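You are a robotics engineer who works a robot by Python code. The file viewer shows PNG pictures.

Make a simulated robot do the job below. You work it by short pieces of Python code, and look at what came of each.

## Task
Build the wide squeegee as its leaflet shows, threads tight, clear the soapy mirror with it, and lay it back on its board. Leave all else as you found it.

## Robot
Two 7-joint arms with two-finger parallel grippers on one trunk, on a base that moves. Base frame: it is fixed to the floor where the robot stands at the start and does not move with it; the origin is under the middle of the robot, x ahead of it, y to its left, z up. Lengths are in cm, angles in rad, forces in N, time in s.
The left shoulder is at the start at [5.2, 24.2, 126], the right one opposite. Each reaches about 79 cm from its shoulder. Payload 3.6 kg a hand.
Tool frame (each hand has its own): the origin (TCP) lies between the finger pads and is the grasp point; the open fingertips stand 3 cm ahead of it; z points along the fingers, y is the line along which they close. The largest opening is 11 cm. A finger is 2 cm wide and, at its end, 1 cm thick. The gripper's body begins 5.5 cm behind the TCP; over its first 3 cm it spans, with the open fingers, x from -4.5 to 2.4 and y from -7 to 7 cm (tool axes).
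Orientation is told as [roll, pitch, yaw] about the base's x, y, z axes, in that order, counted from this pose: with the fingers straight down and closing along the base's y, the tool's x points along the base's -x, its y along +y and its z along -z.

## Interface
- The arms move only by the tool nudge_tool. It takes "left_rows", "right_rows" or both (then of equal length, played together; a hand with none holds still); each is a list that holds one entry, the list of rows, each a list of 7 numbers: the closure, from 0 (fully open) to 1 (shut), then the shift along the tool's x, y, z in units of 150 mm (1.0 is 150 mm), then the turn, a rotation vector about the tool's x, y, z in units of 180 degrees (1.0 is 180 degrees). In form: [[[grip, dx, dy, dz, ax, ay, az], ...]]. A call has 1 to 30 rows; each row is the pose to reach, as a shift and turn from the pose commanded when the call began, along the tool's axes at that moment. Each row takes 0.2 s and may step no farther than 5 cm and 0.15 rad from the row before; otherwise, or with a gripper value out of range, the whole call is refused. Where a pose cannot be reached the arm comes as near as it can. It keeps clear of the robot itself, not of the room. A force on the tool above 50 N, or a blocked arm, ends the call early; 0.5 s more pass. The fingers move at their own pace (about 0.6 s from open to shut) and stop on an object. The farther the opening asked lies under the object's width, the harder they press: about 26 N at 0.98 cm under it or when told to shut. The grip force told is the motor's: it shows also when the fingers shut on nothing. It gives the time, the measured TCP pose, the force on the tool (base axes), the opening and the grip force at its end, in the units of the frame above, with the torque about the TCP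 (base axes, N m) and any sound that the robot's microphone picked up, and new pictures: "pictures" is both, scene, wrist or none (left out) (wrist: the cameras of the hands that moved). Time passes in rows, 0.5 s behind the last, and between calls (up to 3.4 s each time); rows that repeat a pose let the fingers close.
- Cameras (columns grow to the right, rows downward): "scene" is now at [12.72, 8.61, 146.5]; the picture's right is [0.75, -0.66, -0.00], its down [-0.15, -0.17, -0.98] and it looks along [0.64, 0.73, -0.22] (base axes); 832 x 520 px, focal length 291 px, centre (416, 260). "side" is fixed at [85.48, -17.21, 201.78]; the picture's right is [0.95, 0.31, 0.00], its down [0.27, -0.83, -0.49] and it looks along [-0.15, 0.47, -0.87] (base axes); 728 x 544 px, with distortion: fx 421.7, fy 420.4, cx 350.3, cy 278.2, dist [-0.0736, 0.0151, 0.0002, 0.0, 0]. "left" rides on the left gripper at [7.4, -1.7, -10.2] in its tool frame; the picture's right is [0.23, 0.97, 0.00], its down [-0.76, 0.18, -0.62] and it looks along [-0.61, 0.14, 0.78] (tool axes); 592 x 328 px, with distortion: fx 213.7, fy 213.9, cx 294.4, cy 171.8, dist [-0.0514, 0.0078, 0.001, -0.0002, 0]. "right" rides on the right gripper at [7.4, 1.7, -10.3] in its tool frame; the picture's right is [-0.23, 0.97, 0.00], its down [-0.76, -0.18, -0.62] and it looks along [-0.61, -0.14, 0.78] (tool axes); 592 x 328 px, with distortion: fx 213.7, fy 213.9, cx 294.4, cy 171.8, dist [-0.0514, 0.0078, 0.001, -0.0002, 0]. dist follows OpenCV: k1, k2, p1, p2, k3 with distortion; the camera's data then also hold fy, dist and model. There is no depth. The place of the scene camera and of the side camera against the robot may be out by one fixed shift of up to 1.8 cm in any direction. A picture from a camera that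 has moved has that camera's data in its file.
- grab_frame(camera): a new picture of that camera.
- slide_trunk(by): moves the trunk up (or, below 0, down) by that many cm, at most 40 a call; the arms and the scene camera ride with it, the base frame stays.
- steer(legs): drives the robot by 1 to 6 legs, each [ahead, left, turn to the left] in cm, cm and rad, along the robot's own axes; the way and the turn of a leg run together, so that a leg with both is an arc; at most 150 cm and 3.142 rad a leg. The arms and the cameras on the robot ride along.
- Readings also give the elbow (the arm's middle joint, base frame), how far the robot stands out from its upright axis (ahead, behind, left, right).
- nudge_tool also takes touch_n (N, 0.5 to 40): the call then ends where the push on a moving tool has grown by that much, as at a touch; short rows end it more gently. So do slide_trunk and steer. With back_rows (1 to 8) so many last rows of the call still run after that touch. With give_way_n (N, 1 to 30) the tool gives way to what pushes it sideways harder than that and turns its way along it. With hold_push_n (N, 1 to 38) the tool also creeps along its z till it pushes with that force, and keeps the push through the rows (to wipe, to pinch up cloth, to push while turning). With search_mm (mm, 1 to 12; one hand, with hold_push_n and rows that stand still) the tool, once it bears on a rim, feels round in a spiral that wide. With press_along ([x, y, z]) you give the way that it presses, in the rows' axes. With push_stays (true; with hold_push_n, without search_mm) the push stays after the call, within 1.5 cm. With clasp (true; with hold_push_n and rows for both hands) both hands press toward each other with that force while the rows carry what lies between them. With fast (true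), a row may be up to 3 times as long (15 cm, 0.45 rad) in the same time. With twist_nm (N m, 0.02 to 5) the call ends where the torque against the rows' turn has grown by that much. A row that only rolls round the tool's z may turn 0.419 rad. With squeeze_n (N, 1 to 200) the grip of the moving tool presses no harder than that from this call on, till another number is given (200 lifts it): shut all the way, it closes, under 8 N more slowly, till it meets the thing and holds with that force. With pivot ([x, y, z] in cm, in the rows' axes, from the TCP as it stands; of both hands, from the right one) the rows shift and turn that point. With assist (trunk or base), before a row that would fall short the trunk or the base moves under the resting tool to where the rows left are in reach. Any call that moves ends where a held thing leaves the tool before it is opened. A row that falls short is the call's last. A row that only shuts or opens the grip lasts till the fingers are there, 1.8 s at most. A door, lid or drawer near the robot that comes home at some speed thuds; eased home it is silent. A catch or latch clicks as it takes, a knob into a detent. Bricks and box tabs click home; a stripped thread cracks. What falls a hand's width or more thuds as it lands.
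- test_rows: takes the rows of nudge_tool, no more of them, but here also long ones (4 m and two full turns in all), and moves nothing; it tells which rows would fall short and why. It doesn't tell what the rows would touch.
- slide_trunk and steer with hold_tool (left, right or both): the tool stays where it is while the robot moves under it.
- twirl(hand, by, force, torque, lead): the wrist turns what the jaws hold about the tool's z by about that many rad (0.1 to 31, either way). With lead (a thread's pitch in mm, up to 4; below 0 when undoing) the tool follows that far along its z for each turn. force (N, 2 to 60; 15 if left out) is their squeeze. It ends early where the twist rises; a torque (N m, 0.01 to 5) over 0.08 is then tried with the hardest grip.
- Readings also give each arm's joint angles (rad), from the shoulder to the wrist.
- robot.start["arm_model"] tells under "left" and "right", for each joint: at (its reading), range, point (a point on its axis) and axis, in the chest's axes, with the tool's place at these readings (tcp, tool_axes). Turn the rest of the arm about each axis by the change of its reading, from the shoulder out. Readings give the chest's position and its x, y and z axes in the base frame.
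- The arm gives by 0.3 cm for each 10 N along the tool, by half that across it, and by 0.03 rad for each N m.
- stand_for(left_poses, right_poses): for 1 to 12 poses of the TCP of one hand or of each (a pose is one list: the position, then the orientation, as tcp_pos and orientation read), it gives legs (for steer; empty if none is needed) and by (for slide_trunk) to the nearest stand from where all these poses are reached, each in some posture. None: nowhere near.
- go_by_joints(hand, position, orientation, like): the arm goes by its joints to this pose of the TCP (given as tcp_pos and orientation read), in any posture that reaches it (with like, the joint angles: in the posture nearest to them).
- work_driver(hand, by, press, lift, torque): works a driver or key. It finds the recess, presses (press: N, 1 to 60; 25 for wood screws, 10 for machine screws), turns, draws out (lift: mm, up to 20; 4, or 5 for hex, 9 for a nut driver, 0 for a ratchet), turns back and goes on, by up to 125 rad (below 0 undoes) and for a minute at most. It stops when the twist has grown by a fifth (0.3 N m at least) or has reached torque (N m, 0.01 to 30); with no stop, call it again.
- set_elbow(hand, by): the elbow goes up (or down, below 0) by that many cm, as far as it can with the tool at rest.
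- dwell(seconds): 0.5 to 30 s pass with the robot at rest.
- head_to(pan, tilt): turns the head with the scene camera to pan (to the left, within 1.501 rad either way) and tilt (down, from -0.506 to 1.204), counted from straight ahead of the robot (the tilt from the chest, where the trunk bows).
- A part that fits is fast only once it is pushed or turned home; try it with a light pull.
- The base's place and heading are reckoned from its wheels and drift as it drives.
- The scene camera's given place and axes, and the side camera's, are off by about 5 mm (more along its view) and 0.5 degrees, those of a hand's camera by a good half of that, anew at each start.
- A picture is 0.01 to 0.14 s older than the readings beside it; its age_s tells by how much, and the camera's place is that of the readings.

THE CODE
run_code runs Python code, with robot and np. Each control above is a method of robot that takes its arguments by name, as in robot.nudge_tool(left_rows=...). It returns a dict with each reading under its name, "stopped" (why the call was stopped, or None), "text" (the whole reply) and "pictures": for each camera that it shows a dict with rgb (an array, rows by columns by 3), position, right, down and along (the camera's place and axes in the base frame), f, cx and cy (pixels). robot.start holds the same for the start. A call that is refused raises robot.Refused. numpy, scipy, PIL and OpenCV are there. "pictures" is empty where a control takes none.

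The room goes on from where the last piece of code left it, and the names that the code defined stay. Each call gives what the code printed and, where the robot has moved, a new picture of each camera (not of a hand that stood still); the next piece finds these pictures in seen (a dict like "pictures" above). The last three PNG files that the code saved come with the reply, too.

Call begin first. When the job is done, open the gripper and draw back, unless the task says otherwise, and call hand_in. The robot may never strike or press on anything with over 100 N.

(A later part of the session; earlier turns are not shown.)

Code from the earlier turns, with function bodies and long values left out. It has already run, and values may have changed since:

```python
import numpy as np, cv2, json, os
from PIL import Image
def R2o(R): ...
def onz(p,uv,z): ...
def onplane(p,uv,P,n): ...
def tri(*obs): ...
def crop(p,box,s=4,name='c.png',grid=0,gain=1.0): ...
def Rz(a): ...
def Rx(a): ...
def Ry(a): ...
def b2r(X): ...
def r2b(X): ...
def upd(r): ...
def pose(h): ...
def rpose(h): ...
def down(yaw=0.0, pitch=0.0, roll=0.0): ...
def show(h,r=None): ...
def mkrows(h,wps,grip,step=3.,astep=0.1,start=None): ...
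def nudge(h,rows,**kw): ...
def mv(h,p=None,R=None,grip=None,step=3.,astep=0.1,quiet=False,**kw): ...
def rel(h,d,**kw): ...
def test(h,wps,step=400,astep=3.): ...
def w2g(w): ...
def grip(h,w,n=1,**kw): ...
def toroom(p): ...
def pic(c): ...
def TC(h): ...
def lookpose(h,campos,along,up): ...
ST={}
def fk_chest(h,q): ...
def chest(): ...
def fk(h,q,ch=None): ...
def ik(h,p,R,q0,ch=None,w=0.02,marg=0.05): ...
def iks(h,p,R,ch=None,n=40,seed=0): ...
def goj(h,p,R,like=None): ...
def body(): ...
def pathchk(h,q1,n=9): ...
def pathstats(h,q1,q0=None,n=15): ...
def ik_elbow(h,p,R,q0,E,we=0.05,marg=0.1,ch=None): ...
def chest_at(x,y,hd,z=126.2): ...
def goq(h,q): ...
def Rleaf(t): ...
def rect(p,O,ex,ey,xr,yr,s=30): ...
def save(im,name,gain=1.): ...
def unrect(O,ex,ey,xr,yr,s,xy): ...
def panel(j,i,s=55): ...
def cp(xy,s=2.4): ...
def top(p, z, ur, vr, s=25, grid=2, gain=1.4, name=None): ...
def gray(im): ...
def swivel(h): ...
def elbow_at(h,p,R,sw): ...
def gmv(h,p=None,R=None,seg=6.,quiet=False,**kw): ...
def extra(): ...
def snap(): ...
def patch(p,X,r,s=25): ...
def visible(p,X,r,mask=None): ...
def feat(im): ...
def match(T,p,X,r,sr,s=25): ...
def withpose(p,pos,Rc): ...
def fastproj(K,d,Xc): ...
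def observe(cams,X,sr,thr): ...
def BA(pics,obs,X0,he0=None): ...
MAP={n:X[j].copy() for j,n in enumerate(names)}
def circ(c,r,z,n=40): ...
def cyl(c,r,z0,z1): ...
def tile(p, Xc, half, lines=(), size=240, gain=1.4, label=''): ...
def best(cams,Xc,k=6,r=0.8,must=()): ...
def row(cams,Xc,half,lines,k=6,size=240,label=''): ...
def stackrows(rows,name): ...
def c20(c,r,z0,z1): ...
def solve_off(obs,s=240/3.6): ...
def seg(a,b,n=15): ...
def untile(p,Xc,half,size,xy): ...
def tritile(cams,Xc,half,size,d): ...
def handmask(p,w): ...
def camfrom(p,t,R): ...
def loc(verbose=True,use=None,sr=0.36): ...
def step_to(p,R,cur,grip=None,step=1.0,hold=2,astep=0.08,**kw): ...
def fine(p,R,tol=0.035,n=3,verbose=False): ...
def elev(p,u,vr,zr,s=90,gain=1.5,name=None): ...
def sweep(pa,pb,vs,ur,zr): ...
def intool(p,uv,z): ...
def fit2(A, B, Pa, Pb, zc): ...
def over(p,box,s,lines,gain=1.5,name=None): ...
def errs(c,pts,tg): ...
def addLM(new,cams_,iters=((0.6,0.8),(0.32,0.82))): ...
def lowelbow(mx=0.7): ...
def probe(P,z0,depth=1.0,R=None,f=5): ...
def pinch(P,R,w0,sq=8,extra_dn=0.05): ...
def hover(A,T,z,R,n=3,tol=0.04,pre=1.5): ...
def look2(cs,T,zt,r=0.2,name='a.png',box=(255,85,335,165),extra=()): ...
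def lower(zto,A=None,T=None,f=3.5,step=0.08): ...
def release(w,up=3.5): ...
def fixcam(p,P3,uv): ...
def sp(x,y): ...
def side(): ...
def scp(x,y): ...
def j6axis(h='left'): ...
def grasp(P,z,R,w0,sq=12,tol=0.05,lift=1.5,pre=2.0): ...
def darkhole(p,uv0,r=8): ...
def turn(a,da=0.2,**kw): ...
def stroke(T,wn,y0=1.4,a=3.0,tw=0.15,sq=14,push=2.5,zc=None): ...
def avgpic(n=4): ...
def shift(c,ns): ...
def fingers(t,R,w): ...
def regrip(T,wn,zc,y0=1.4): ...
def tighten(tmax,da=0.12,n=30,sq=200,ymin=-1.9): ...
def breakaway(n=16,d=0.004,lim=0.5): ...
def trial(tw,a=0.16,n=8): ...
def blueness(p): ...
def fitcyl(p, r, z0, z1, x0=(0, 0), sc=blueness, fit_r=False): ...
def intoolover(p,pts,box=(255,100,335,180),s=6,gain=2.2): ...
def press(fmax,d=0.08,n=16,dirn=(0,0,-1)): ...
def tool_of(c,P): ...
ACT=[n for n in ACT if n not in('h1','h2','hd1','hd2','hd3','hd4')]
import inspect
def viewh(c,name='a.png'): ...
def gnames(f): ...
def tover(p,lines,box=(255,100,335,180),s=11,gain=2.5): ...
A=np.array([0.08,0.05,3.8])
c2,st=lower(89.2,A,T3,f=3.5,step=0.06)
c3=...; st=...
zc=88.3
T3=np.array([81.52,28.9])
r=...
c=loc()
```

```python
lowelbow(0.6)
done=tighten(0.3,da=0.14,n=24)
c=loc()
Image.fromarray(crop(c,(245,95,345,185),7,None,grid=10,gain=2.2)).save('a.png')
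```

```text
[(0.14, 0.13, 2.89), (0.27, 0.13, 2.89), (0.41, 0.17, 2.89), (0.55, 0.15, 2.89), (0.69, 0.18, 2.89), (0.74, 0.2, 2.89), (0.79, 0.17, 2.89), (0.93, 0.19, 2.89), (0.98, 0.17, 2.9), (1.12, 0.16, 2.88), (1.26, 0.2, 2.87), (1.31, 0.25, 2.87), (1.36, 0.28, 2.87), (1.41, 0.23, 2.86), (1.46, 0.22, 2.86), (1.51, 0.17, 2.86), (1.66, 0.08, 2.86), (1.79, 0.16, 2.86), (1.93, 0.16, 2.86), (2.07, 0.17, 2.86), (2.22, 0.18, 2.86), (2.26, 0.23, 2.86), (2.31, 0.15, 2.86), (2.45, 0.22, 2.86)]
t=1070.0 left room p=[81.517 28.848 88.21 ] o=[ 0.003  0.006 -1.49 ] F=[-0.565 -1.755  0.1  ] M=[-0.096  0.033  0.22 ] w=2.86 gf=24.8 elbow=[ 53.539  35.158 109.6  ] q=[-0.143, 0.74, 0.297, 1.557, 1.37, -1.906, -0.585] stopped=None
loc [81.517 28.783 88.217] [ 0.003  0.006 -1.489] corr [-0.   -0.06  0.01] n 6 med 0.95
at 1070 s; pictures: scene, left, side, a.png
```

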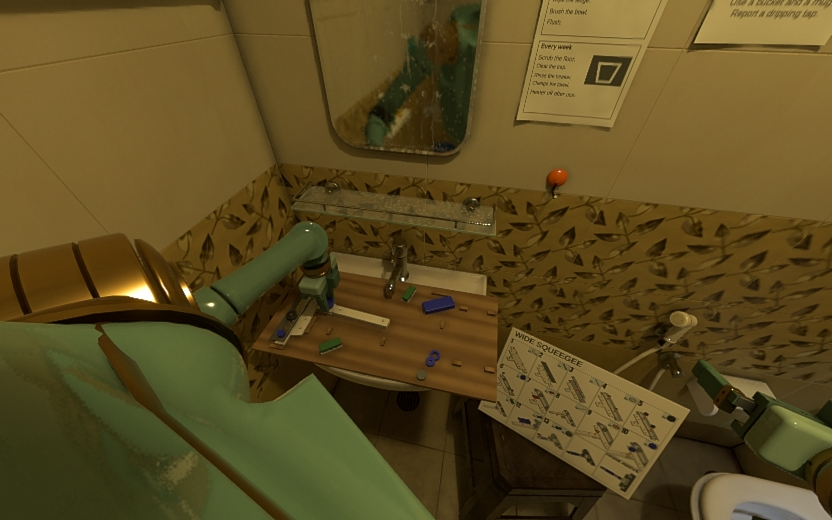

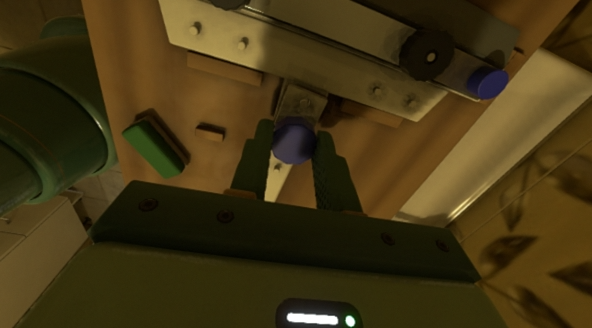

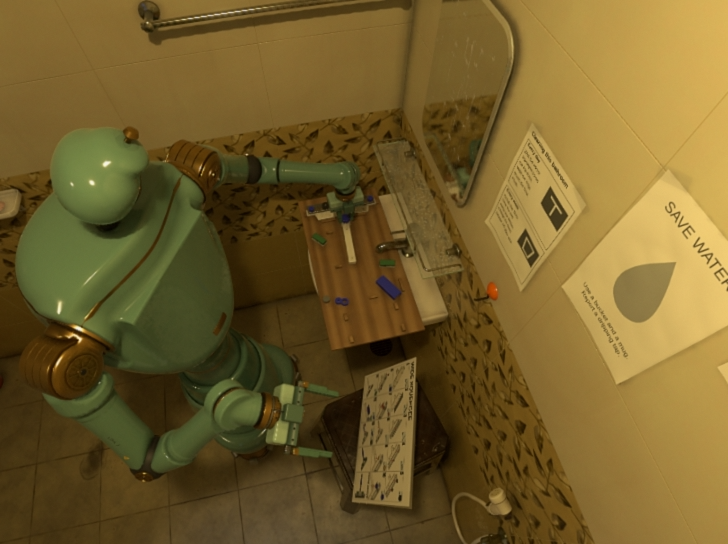

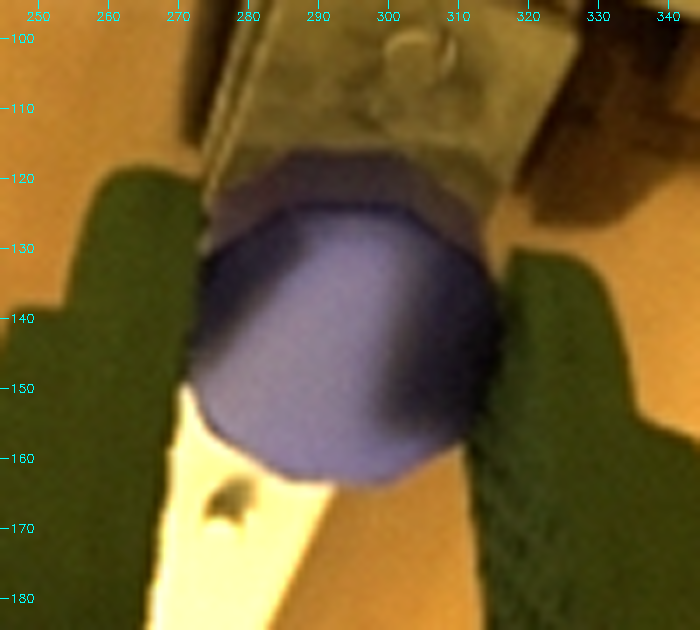

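```python
release(4.0,up=4.0)
S3=[]
S3.append(loc())
gmv('left',(81.5,32,94),down(-1.55),quiet=True); lowelbow(); S3.append(loc())
gmv('left',(82,26,94),down(0.0),quiet=True); lowelbow(); S3.append(loc())
gmv('left',(82,33,94),down(1.4),quiet=True); lowelbow(); S3.append(loc())
ims=[top(s,83.6,(67,96),(10,42),s=22,grid=2,gain=1.8) for s in (S3[1],S3[3])]
Image.fromarray(np.hstack(ims)).save('a.png')
Image.fromarray(np.vstack([np.hstack([s['rgb'] for s in S3[:2]]),np.hstack([s['rgb'] for s in S3[2:]])])).save('b.png')
```

```text
loc [81.533 28.793 92.154] [ 0.003  0.004 -1.499] corr [-0.07  0.05  0.01] n 4 med 0.52
loc [81.357 32.031 94.013] [ 0.002  0.006 -1.548] corr [-0.   -0.07  0.02] n 4 med 0.59
loc (reading only) [82.113 26.007 94.16 ] [-0.001  0.001 -0.003]
loc [81.973 32.898 93.931] [-0.001 -0.001  1.404] corr [-0.14 -0.09  0.  ] n 6 med 0.71
at 1081 s; pictures: scene, left, side, a.png, b.png
```

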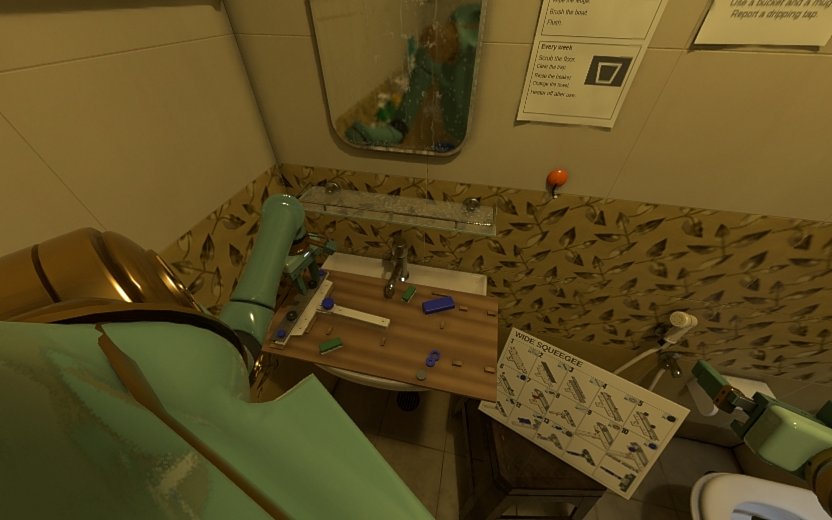

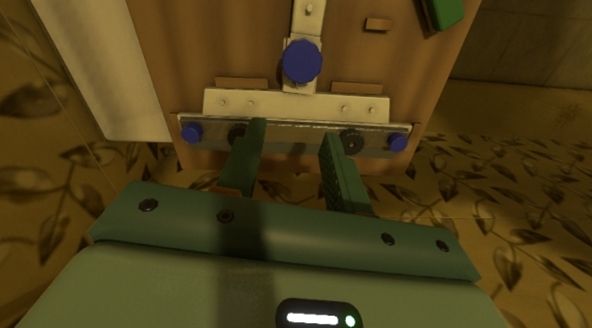

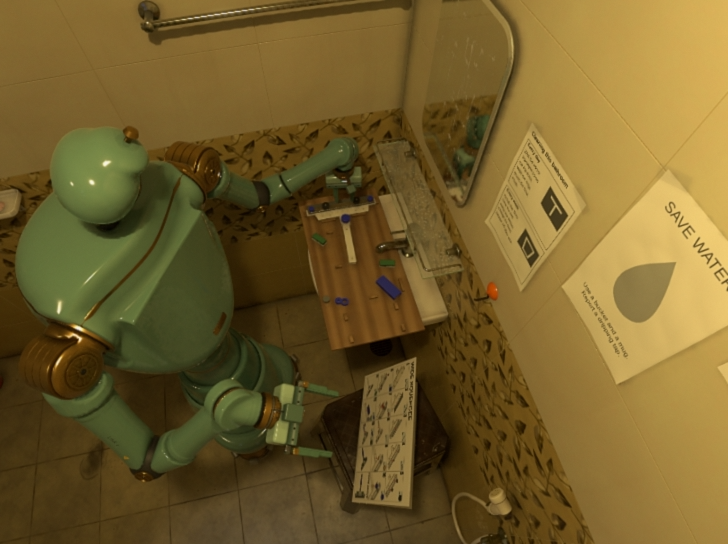

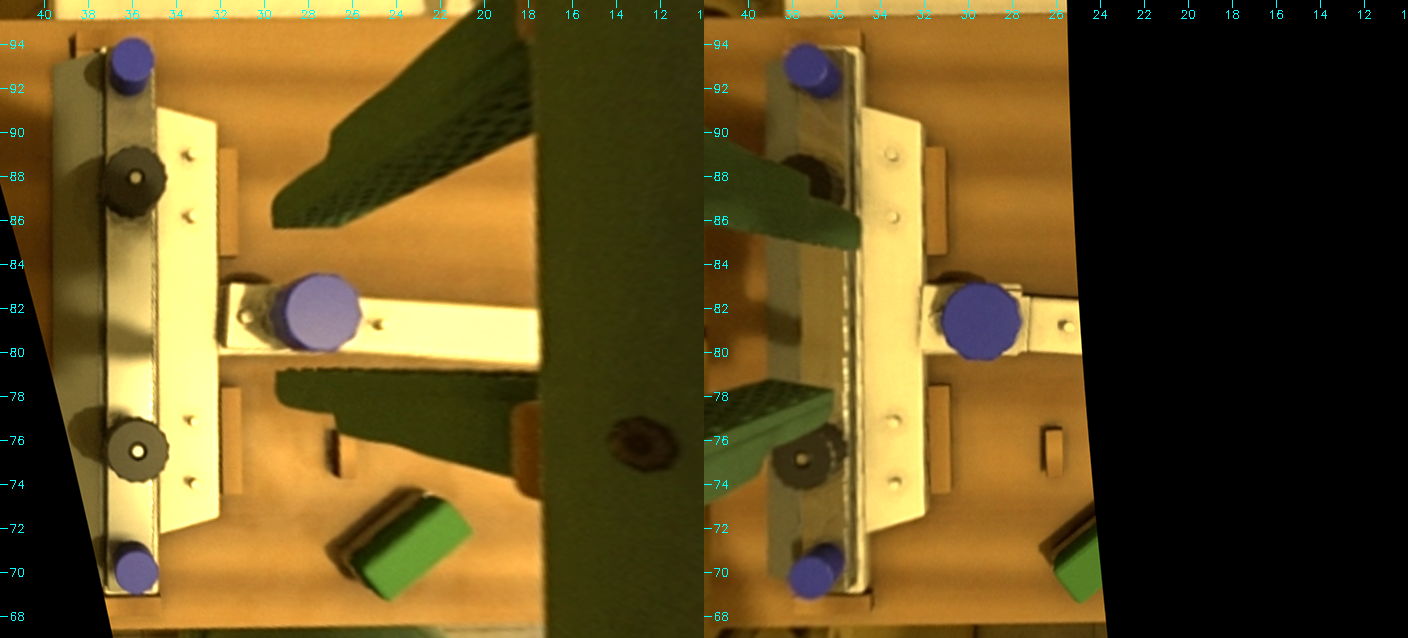

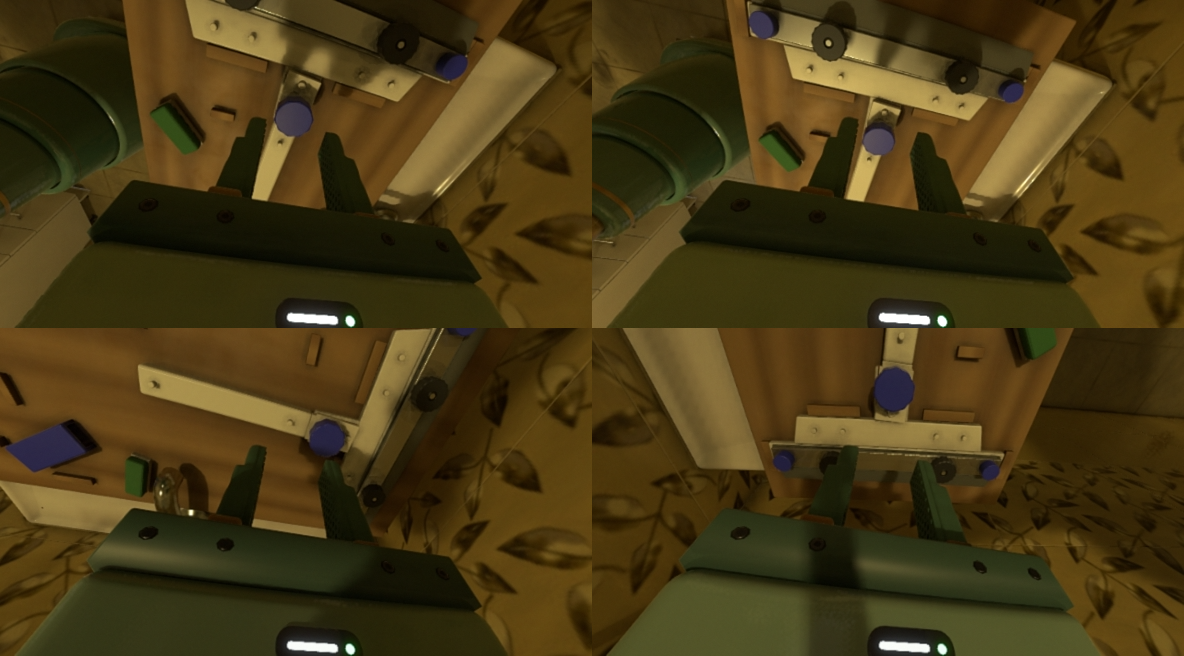

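```python
ims=[top(s,86.4,(79,84),(26.4,31.4),s=72,grid=1,gain=2.2) for s in S3]
ims2=[top(S3[2],84.32,(78,85),(11,33),s=65,grid=1,gain=1.5)]
im=np.hstack(ims); im2=ims2[0]; w=max(im.shape[1],im2.shape[1])
pad=lambda i:np.pad(i,((0,0),(0,w-i.shape[1]),(0,0)))
Image.fromarray(np.vstack([pad(im),pad(im2)])).save('a.png')
```

```text
at 1081 s; pictures: a.png
```

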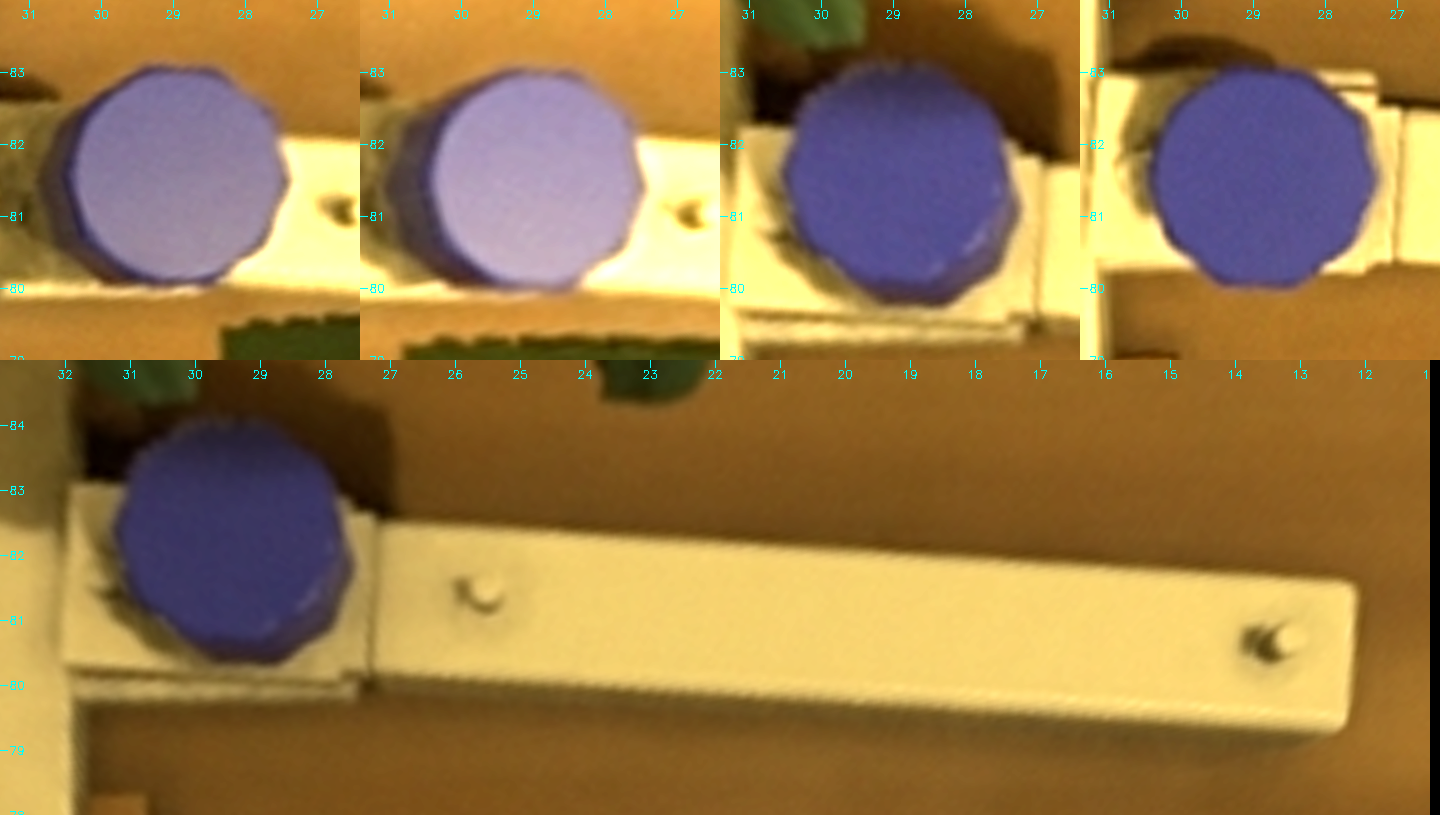

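```python
def trialk(tw,a=0.2,n=8,wo=3.5):
    nudge('left',[[w2g(wo),0,0,0,0,0,0]]); nudge('left',[[1.0,0,0,0,0,0,0]]*2,squeeze_n=200)
    y0=R2o(rpose('left')[1])[2]; m0=b2r(ST['left_moment'])[2]; ca=loc(False)
    r=nudge('left',[[1.0,0,0,0,0,0,a*(i+1)/n/np.pi] for i in range(n)],twist_nm=tw); cb=loc(False)
    print('limit',tw,'m0',m0.round(2),'turned',round(y0-R2o(rpose('left')[1])[2],3),'M',b2r(ST['left_moment'])[2].round(2),'w',ST['left_gripper_width'],extra()[:75]); return bool(r['stopped']),ca,cb
T3=np.array([81.52,28.88])
gmv('left',(T3[0],T3[1],91.5),down(1.2),grip=w2g(4.0),quiet=True); lowelbow(0.6)
c=fine((T3[0],T3[1],90.6),down(1.2),tol=0.1,n=1)
step_to(np.array([T3[0],T3[1],88.25]),down(1.2),c['tcp'],step=0.4,touch_n=5); show('left')
c=fine((T3[0],T3[1],88.2),down(1.2),tol=0.06,n=2)
TR=[]
for tw in (0.25,0.3,0.35,0.4):
    st,ca,cb=trialk(tw); TR.append((ca,cb))
    if st and tw>=0.35: break
ims=[top(s,86.4,(79.3,83.7),(26.7,31.1),s=65,grid=0,gain=2.6) for s in [TR[0][0]]+[t[1] for t in TR]]
Image.fromarray(np.hstack(ims)).save('a.png')
```

```text
fine [81.443 28.966 90.359] [-0.001  0.     1.196] err [ 0.077 -0.086  0.241] [0.    0.001 0.004]
t=1085.0 left room p=[81.457 28.745 88.35 ] o=[-0.001  0.002  1.205] F=[-0.39  -0.467 -0.5  ] M=[ 0.012 -0.019  0.05 ] w=4.0 gf=0.1 elbow=[ 52.836  26.738 104.41 ] q=[0.033, 0.422, 0.59, 1.562, 1.161, -2.224, 1.967] stopped=None
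fine [81.414 28.711 88.07 ] [0.002 0.003 1.196] err [0.106 0.169 0.13 ] [ 0.002 -0.003  0.004]
limit 0.25 m0 0.11 turned 0.188 M 0.2 w 2.89 
limit 0.3 m0 0.03 turned 0.054 M 0.02 w 2.86 stopped in row 3 (left hand): the torque grew by the amount asked; the comm
limit 0.35 m0 -0.01 turned 0.07 M 0.0 w 2.84 stopped in row 4 (left hand): the torque grew by the amount asked; the comm
at 1096 s; pictures: scene, left, side, a.png
```

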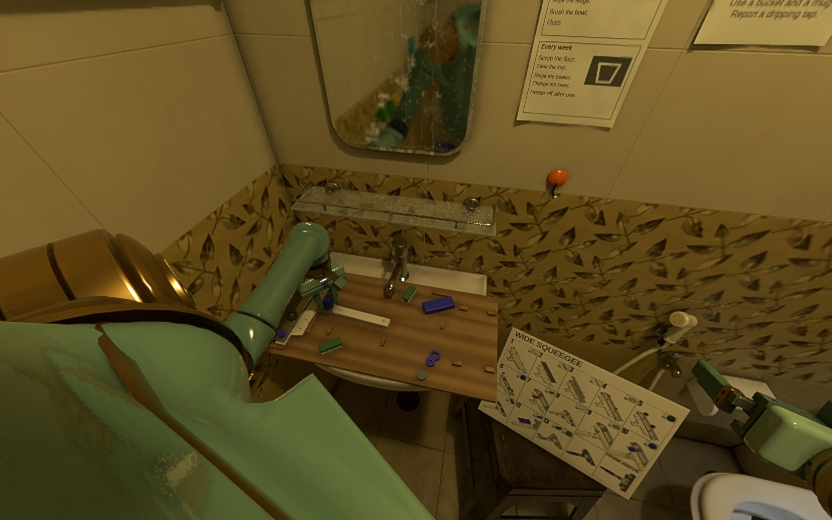

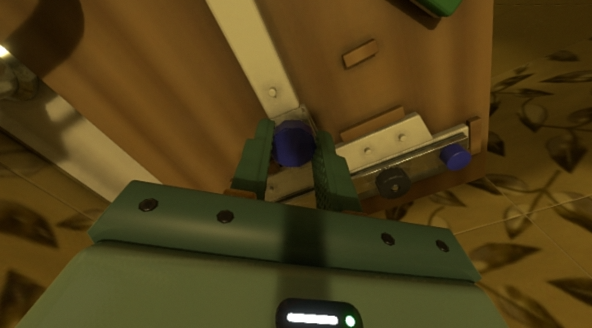

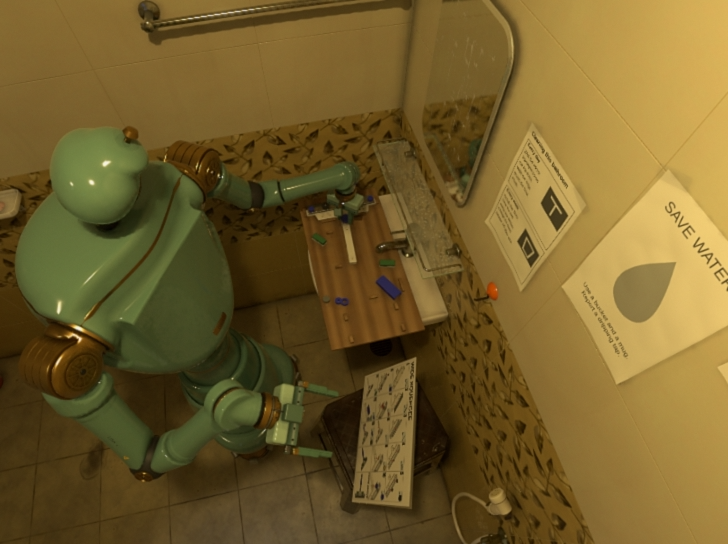

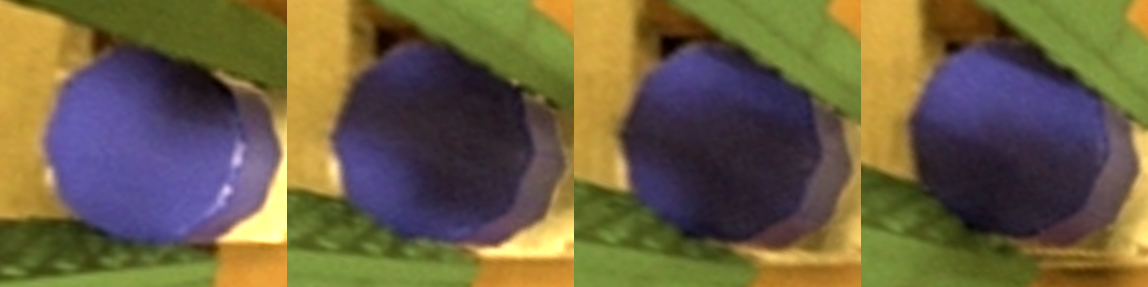

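```python
TR2=[]
for tw in (0.4,0.4,0.4):
    st,ca,cb=trialk(tw,a=0.2,n=10); TR2.append((ca,cb))
ims=[top(s,86.4,(79.3,83.7),(26.7,31.1),s=65,grid=0,gain=2.6) for s in [TR2[0][0]]+[t[1] for t in TR2]]
Image.fromarray(np.hstack(ims)).save('a.png')
```

```text
limit 0.4 m0 -0.01 turned 0.052 M 0.04 w 2.87 stopped in row 4 (left hand): the torque grew by the amount asked; the comm
limit 0.4 m0 -0.01 turned 0.017 M -0.03 w 2.85 stopped in row 3 (left hand): the torque grew by the amount asked; the comm
limit 0.4 m0 -0.05 turned 0.026 M 0.0 w 2.84 stopped in row 4 (left hand): the torque grew by the amount asked; the comm
at 1104 s; pictures: scene, left, side, a.png
```

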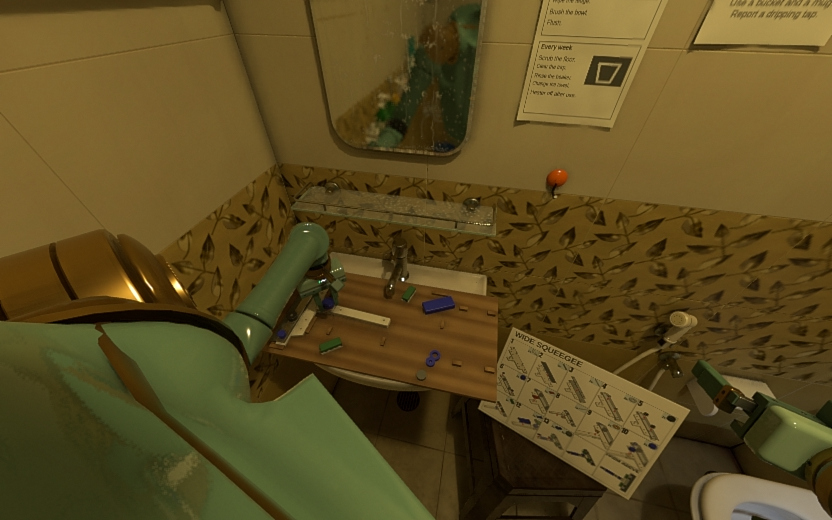

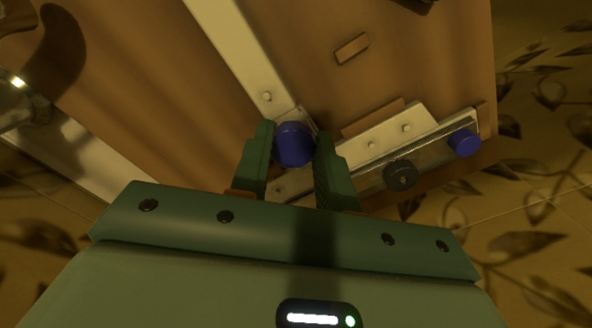

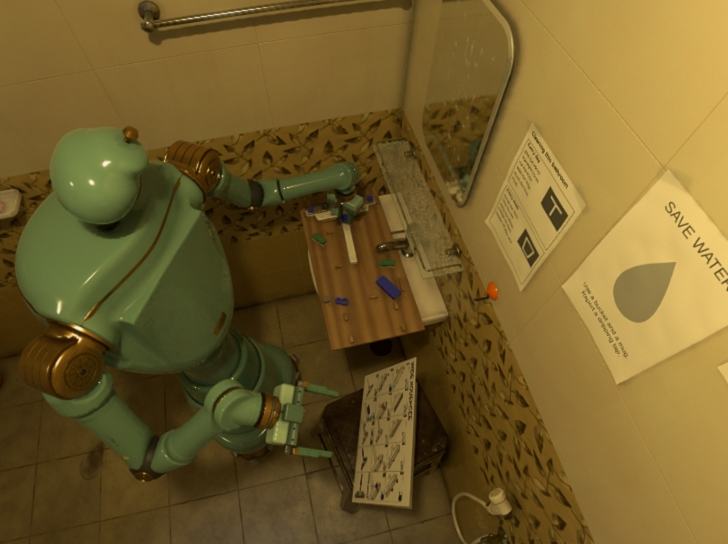

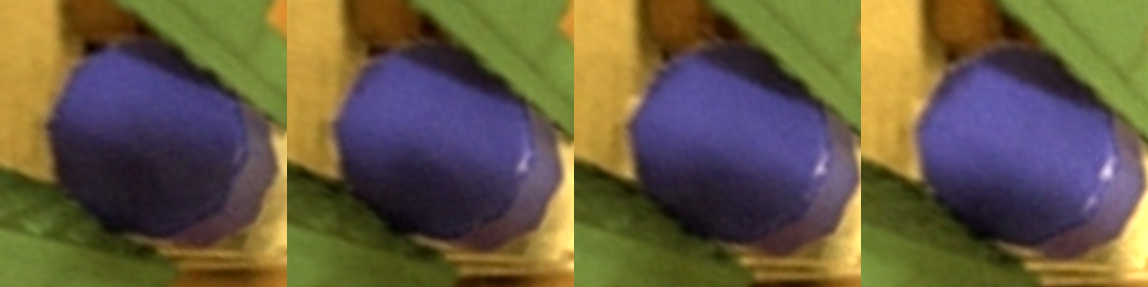

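```python
release(4.0,up=4.0)
gmv('left',(77.9,15.5,90),down(0.0),grip=1.0,quiet=True); lowelbow()
h0=loc()
c=loc(False); step_to(np.array([77.9,15.5,86.5]),down(0.0),c['tcp'],step=0.5,touch_n=5); show('left')
out=[]
for i in range(10):
    rel('left',(0.2,0,0),quiet=True); r=upd(robot.dwell(seconds=0.5)); F=b2r(ST['left_force']); out.append((round(float(rpose('left')[0][0]),2),round(float(F[0]),1)))
    if F[0]<-3.5 or rpose('left')[0][0]>79.55: break
print(out)
h1=loc()
ims=[top(s,84.32,(77,85),(11,36),s=55,grid=1,gain=1.5) for s in (h0,h1)]
Image.fromarray(np.vstack(ims)).save('a.png')
```

```text
loc (reading only) [77.972 15.36  89.78 ] [0.001 0.001 0.002]
t=1111.8 left room p=[77.731 15.64  86.72 ] o=[0.001 0.001 0.002] F=[ 1.181  0.235 -0.3  ] M=[-0.006  0.05   0.01 ] w=0.0 gf=17.4 elbow=[ 51.093  26.554 103.65 ] q=[-0.03, 0.412, 0.185, 1.761, 1.176, -2.157, 1.182] stopped=None
[(78.0, -0.8), (78.25, 0.5), (78.42, 0.4), (78.58, 0.7), (78.73, -0.8), (78.87, -3.4), (79.11, -6.5)]
loc (reading only) [79.111 15.643 86.74 ] [0.001 0.006 0.002]
at 1119 s; pictures: scene, left, side, a.png
```

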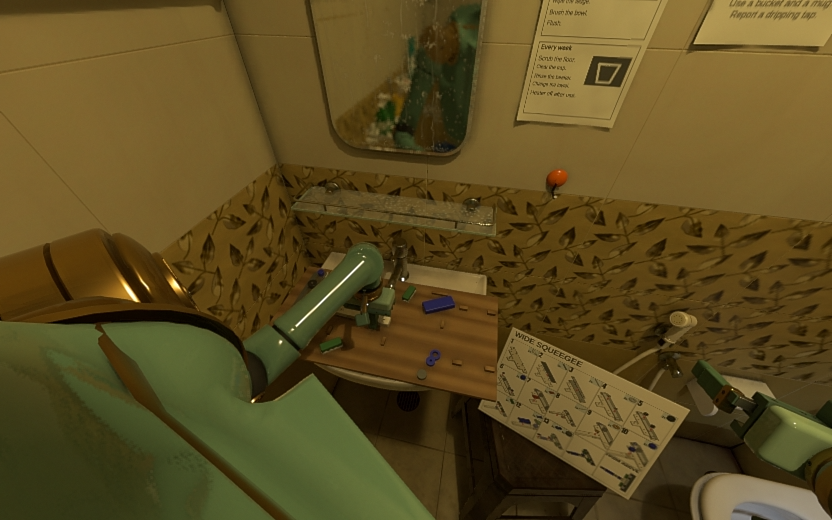

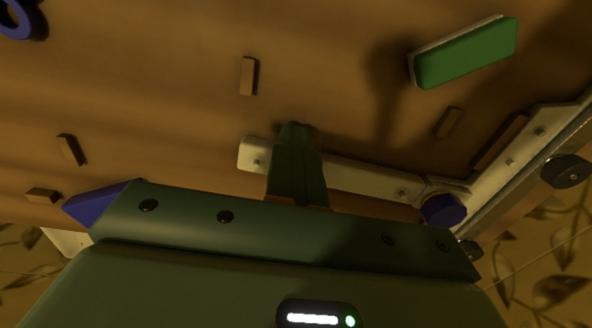

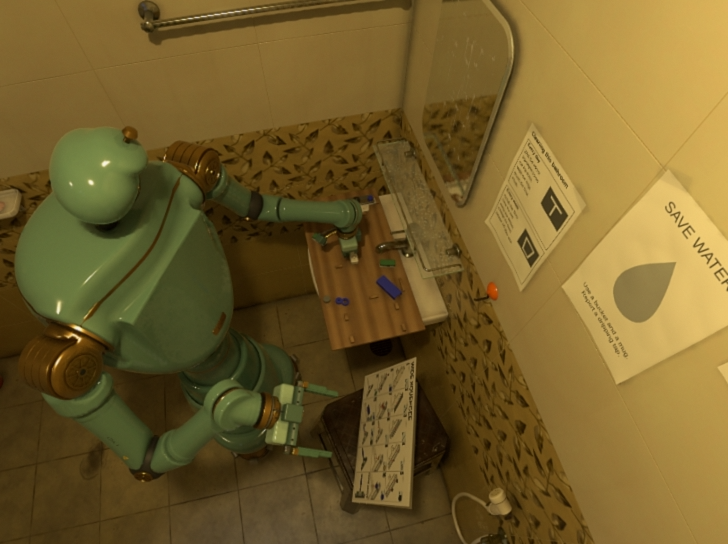

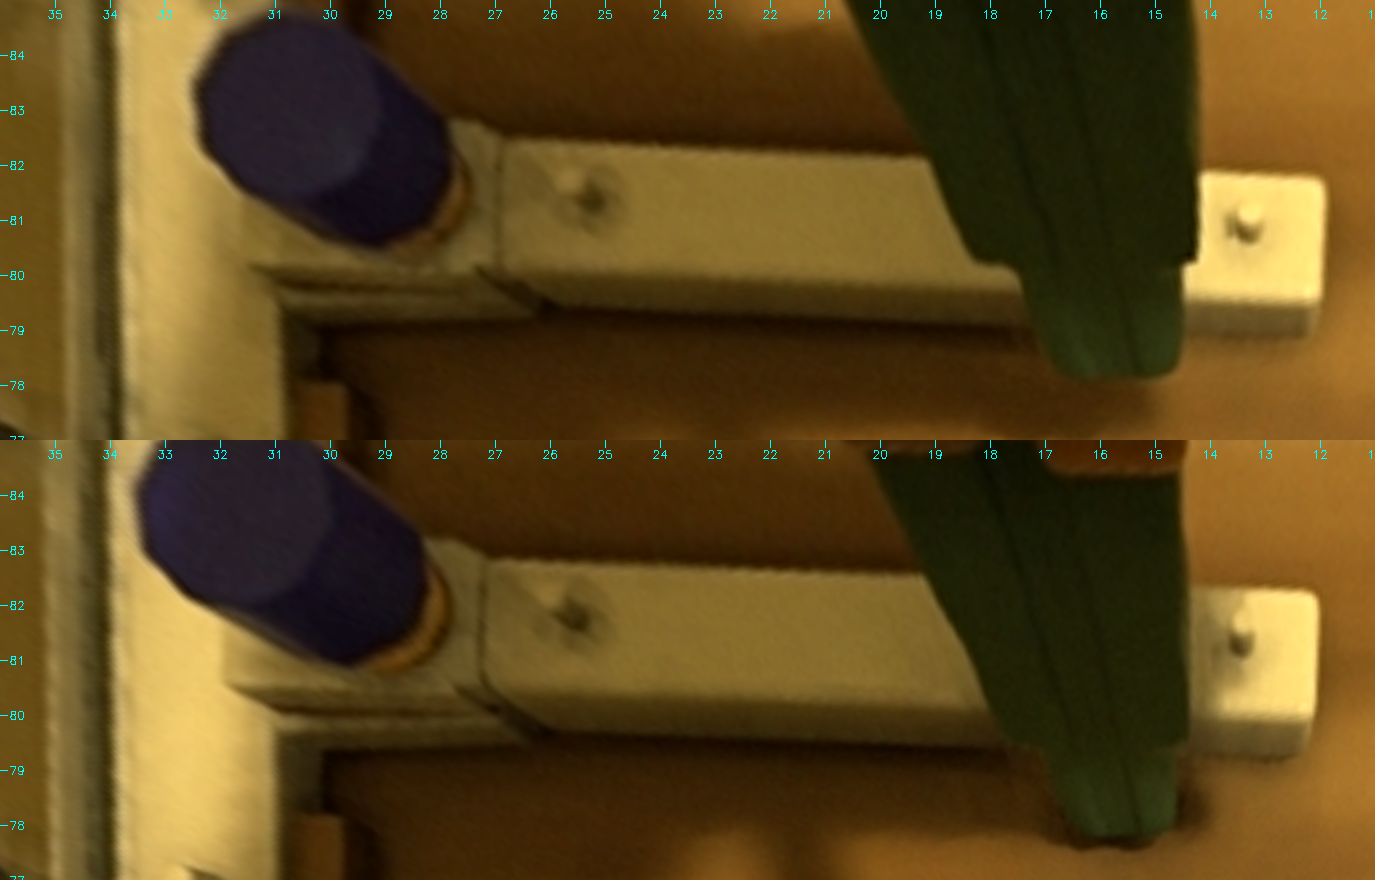

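```python
rel('left',(-1.0,0,0),quiet=True); rel('left',(0,0,4.5),quiet=True)
ACT_old=list(ACT)
ACT[:]=[a for a in ACT if not a.startswith('hc')]; print(ACT)
S4=[]
for p,yaw in [((79,24,91.5),0.0),((76,27,91),0.7),((76,35,91),1.5),((81.5,36,91),1.5),((87,35,91),1.5),((86,29,91),-1.55),((81,29,91),-1.55),((75.5,27,91),-1.55),((72,20,91),-1.2)]:
    gmv('left',p,down(yaw),grip=w2g(5),quiet=True); lowelbow(); S4.append(loc())
ims=[s['rgb'] for s in S4]
Image.fromarray(np.vstack([np.hstack(ims[i:i+3]) for i in (0,3,6)])).save('a.png')
```

```text
['eye', 'st2', 'st3', 'st4', 'bk1']
loc (reading only) [79.165 24.2   91.28 ] [-0.001  0.    -0.003]
loc (reading only) [75.925 26.781 91.15 ] [-0.003 -0.002  0.697]
loc [76.003 34.974 91.083] [ 0.006 -0.002  1.504] corr [-0.06 -0.04  0.02] n 2 med 0.12
loc [81.47  35.953 90.977] [ 0.002 -0.004  1.504] corr [-0.01 -0.02 -0.03] n 2 med 0.42
loc [86.857 35.003 91.01 ] [0.    0.005 1.495] corr [-0.04  0.04 -0.03] n 2 med 0.32
loc [85.878 28.988 90.993] [ 0.005 -0.005 -1.552] corr [-0.09 -0.07  0.05] n 2 med 0.41
loc [80.931 28.899 91.046] [-0.004  0.003 -1.55 ] corr [-0.14  0.02 -0.03] n 2 med 0.55
loc [75.314 26.95  90.99 ] [ 0.003 -0.005 -1.548] corr [-0.07 -0.02 -0.01] n 2 med 0.62
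loc (reading only) [71.869 20.234 90.92 ] [ 0.002  0.001 -1.203]
at 1138 s; pictures: scene, left, side, a.png
```

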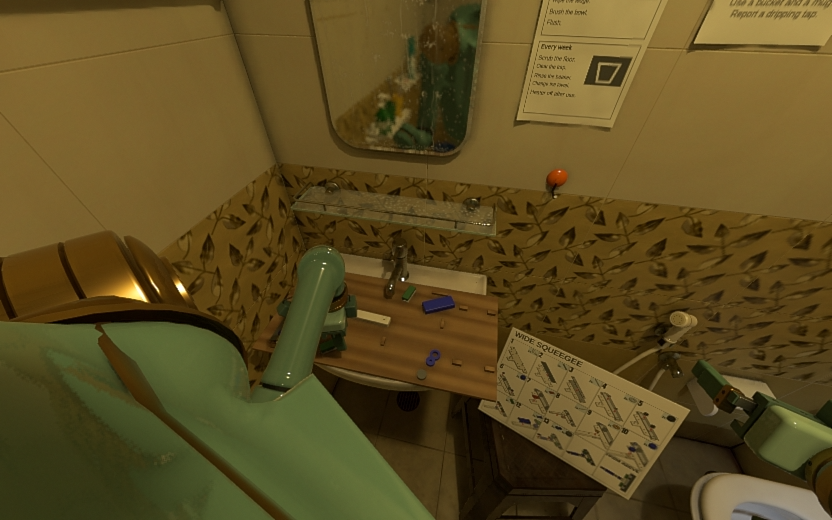

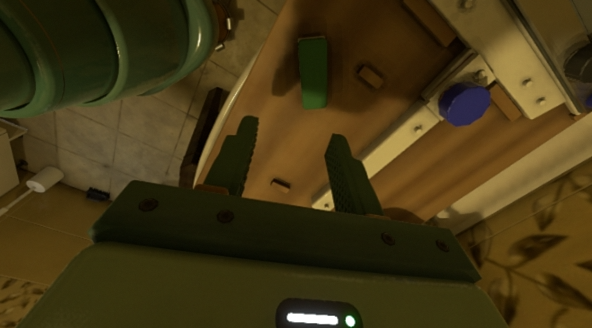

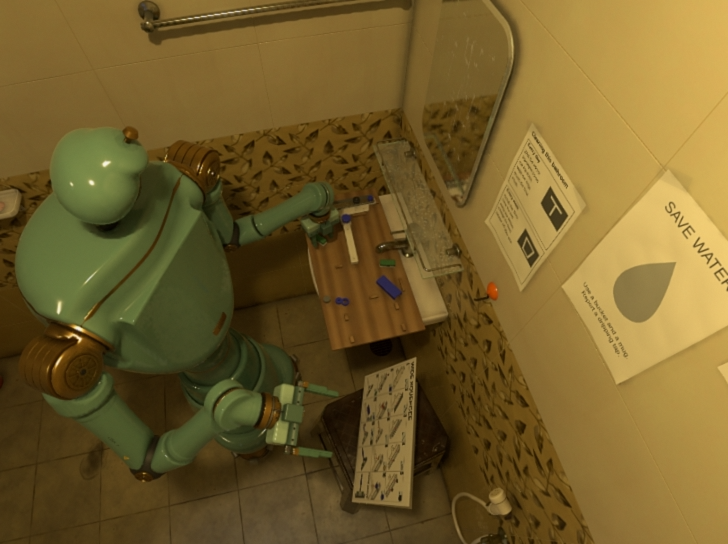

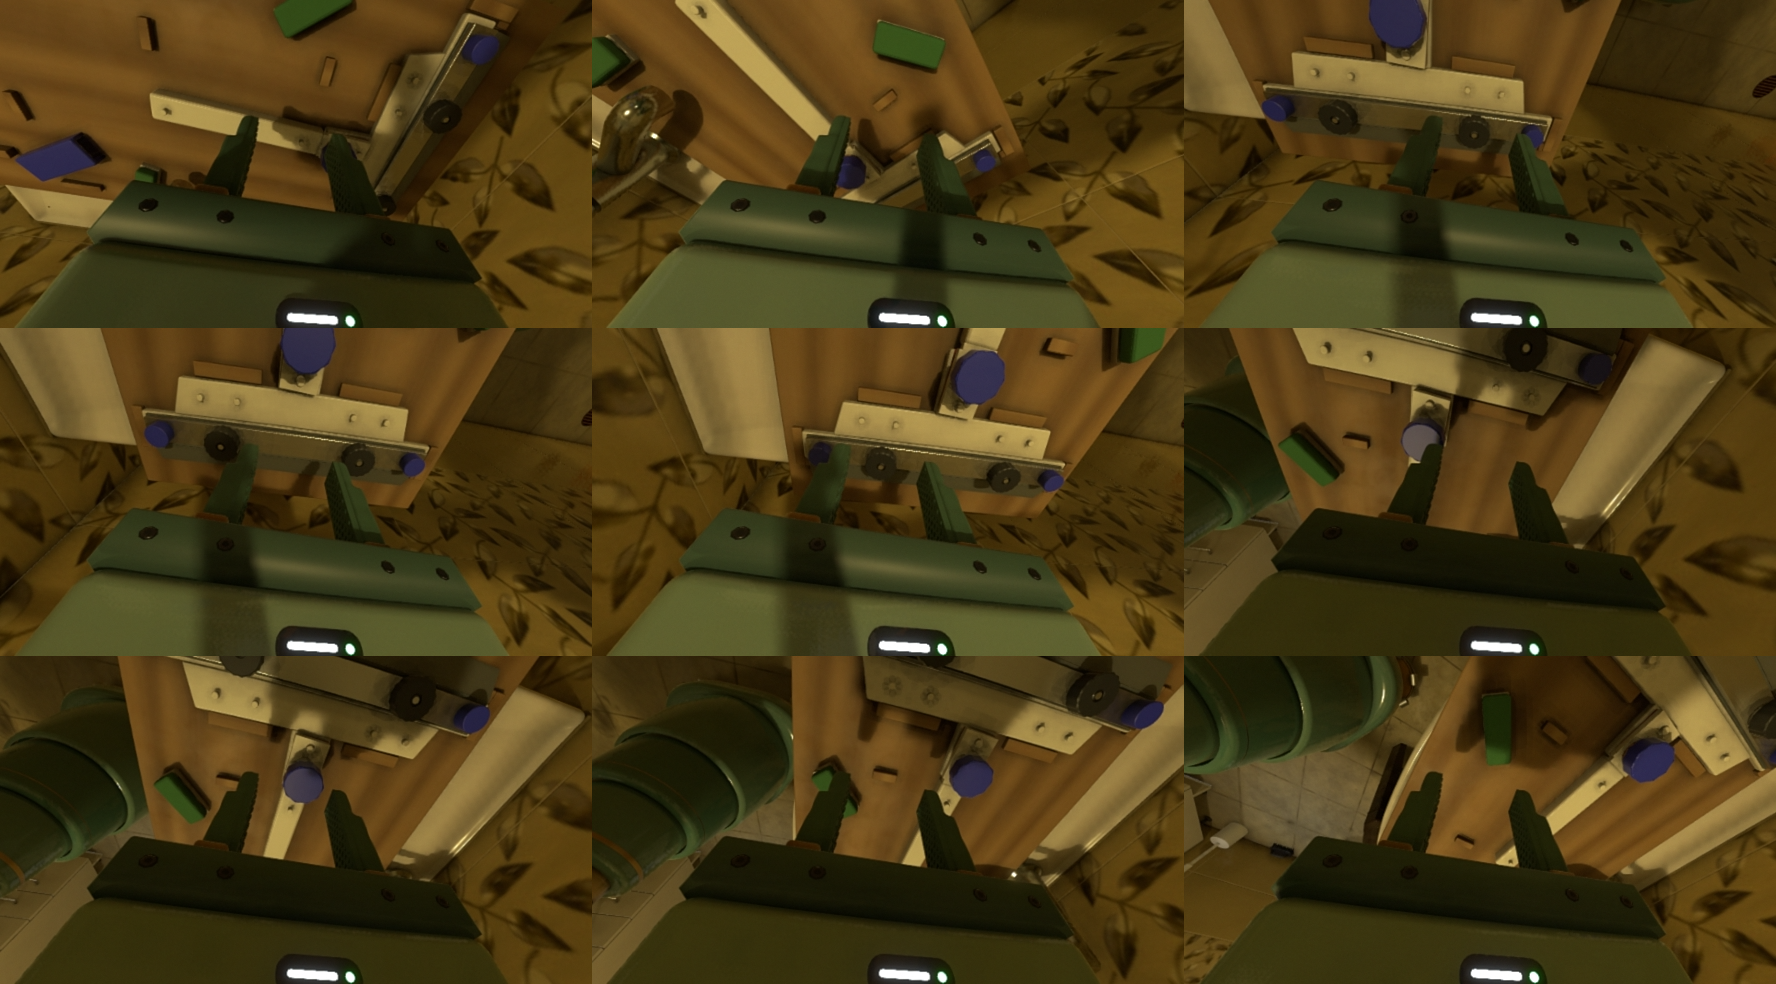

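```python
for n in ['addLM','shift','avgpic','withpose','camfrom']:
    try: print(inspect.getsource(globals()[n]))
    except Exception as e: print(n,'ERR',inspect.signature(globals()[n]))
for a in ACT_old: print(a,MAP[a])
def pinrow(cs,P,z,half=2.6,s=55,gain=1.8,marks=()):
    out=[]
    for q in cs:
        im=top(q,z,(P[0]-half,P[0]+half),(P[1]-1.6,P[1]+1.6),s=s,grid=1,gain=gain)
        for m in marks:
            cv2.circle(im,(int((P[1]+1.6-m[1])*s*16),int((P[0]+half-m[0])*s*16)),int(0.22*s*16),(255,0,255),1,cv2.LINE_AA,4)
        out.append(im)
    return np.hstack(out)
sel=[S4[i] for i in (0,2,3,4,5,6,7)]
im=np.vstack([pinrow(sel,(75.7,33.3),84.1,s=64,marks=[(74.3,33.3),(77.1,33.3)]),pinrow(sel,(87.5,33.4),84.1,s=64,marks=[(86.1,33.4),(88.9,33.4)])])
Image.fromarray(im).save('a.png')
```

```text
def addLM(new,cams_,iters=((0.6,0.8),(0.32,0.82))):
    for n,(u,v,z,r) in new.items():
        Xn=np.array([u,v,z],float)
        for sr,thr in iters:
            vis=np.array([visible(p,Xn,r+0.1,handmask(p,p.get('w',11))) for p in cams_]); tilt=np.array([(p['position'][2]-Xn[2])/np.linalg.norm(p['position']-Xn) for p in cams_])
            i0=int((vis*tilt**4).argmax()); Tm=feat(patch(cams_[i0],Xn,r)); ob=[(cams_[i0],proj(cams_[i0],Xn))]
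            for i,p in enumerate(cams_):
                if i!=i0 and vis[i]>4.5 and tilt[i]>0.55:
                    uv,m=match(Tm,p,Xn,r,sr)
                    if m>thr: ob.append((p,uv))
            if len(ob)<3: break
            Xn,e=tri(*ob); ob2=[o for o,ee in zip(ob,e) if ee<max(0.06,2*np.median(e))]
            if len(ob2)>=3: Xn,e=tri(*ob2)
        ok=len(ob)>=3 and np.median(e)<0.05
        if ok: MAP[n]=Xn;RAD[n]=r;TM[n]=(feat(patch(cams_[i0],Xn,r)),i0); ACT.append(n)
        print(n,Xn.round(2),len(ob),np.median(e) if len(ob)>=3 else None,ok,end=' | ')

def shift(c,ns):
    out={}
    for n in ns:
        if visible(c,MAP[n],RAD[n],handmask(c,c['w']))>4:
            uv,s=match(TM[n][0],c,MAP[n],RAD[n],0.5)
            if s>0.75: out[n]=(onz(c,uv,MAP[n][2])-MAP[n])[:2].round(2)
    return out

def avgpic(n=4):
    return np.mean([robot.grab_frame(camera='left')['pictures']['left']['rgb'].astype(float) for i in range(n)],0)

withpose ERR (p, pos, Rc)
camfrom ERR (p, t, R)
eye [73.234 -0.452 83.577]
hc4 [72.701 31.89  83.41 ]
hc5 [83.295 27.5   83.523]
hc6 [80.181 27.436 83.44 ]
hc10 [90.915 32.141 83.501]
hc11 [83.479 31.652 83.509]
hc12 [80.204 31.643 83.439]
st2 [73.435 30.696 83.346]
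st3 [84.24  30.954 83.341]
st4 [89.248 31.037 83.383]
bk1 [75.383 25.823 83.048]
at 1138 s; pictures: a.png
```

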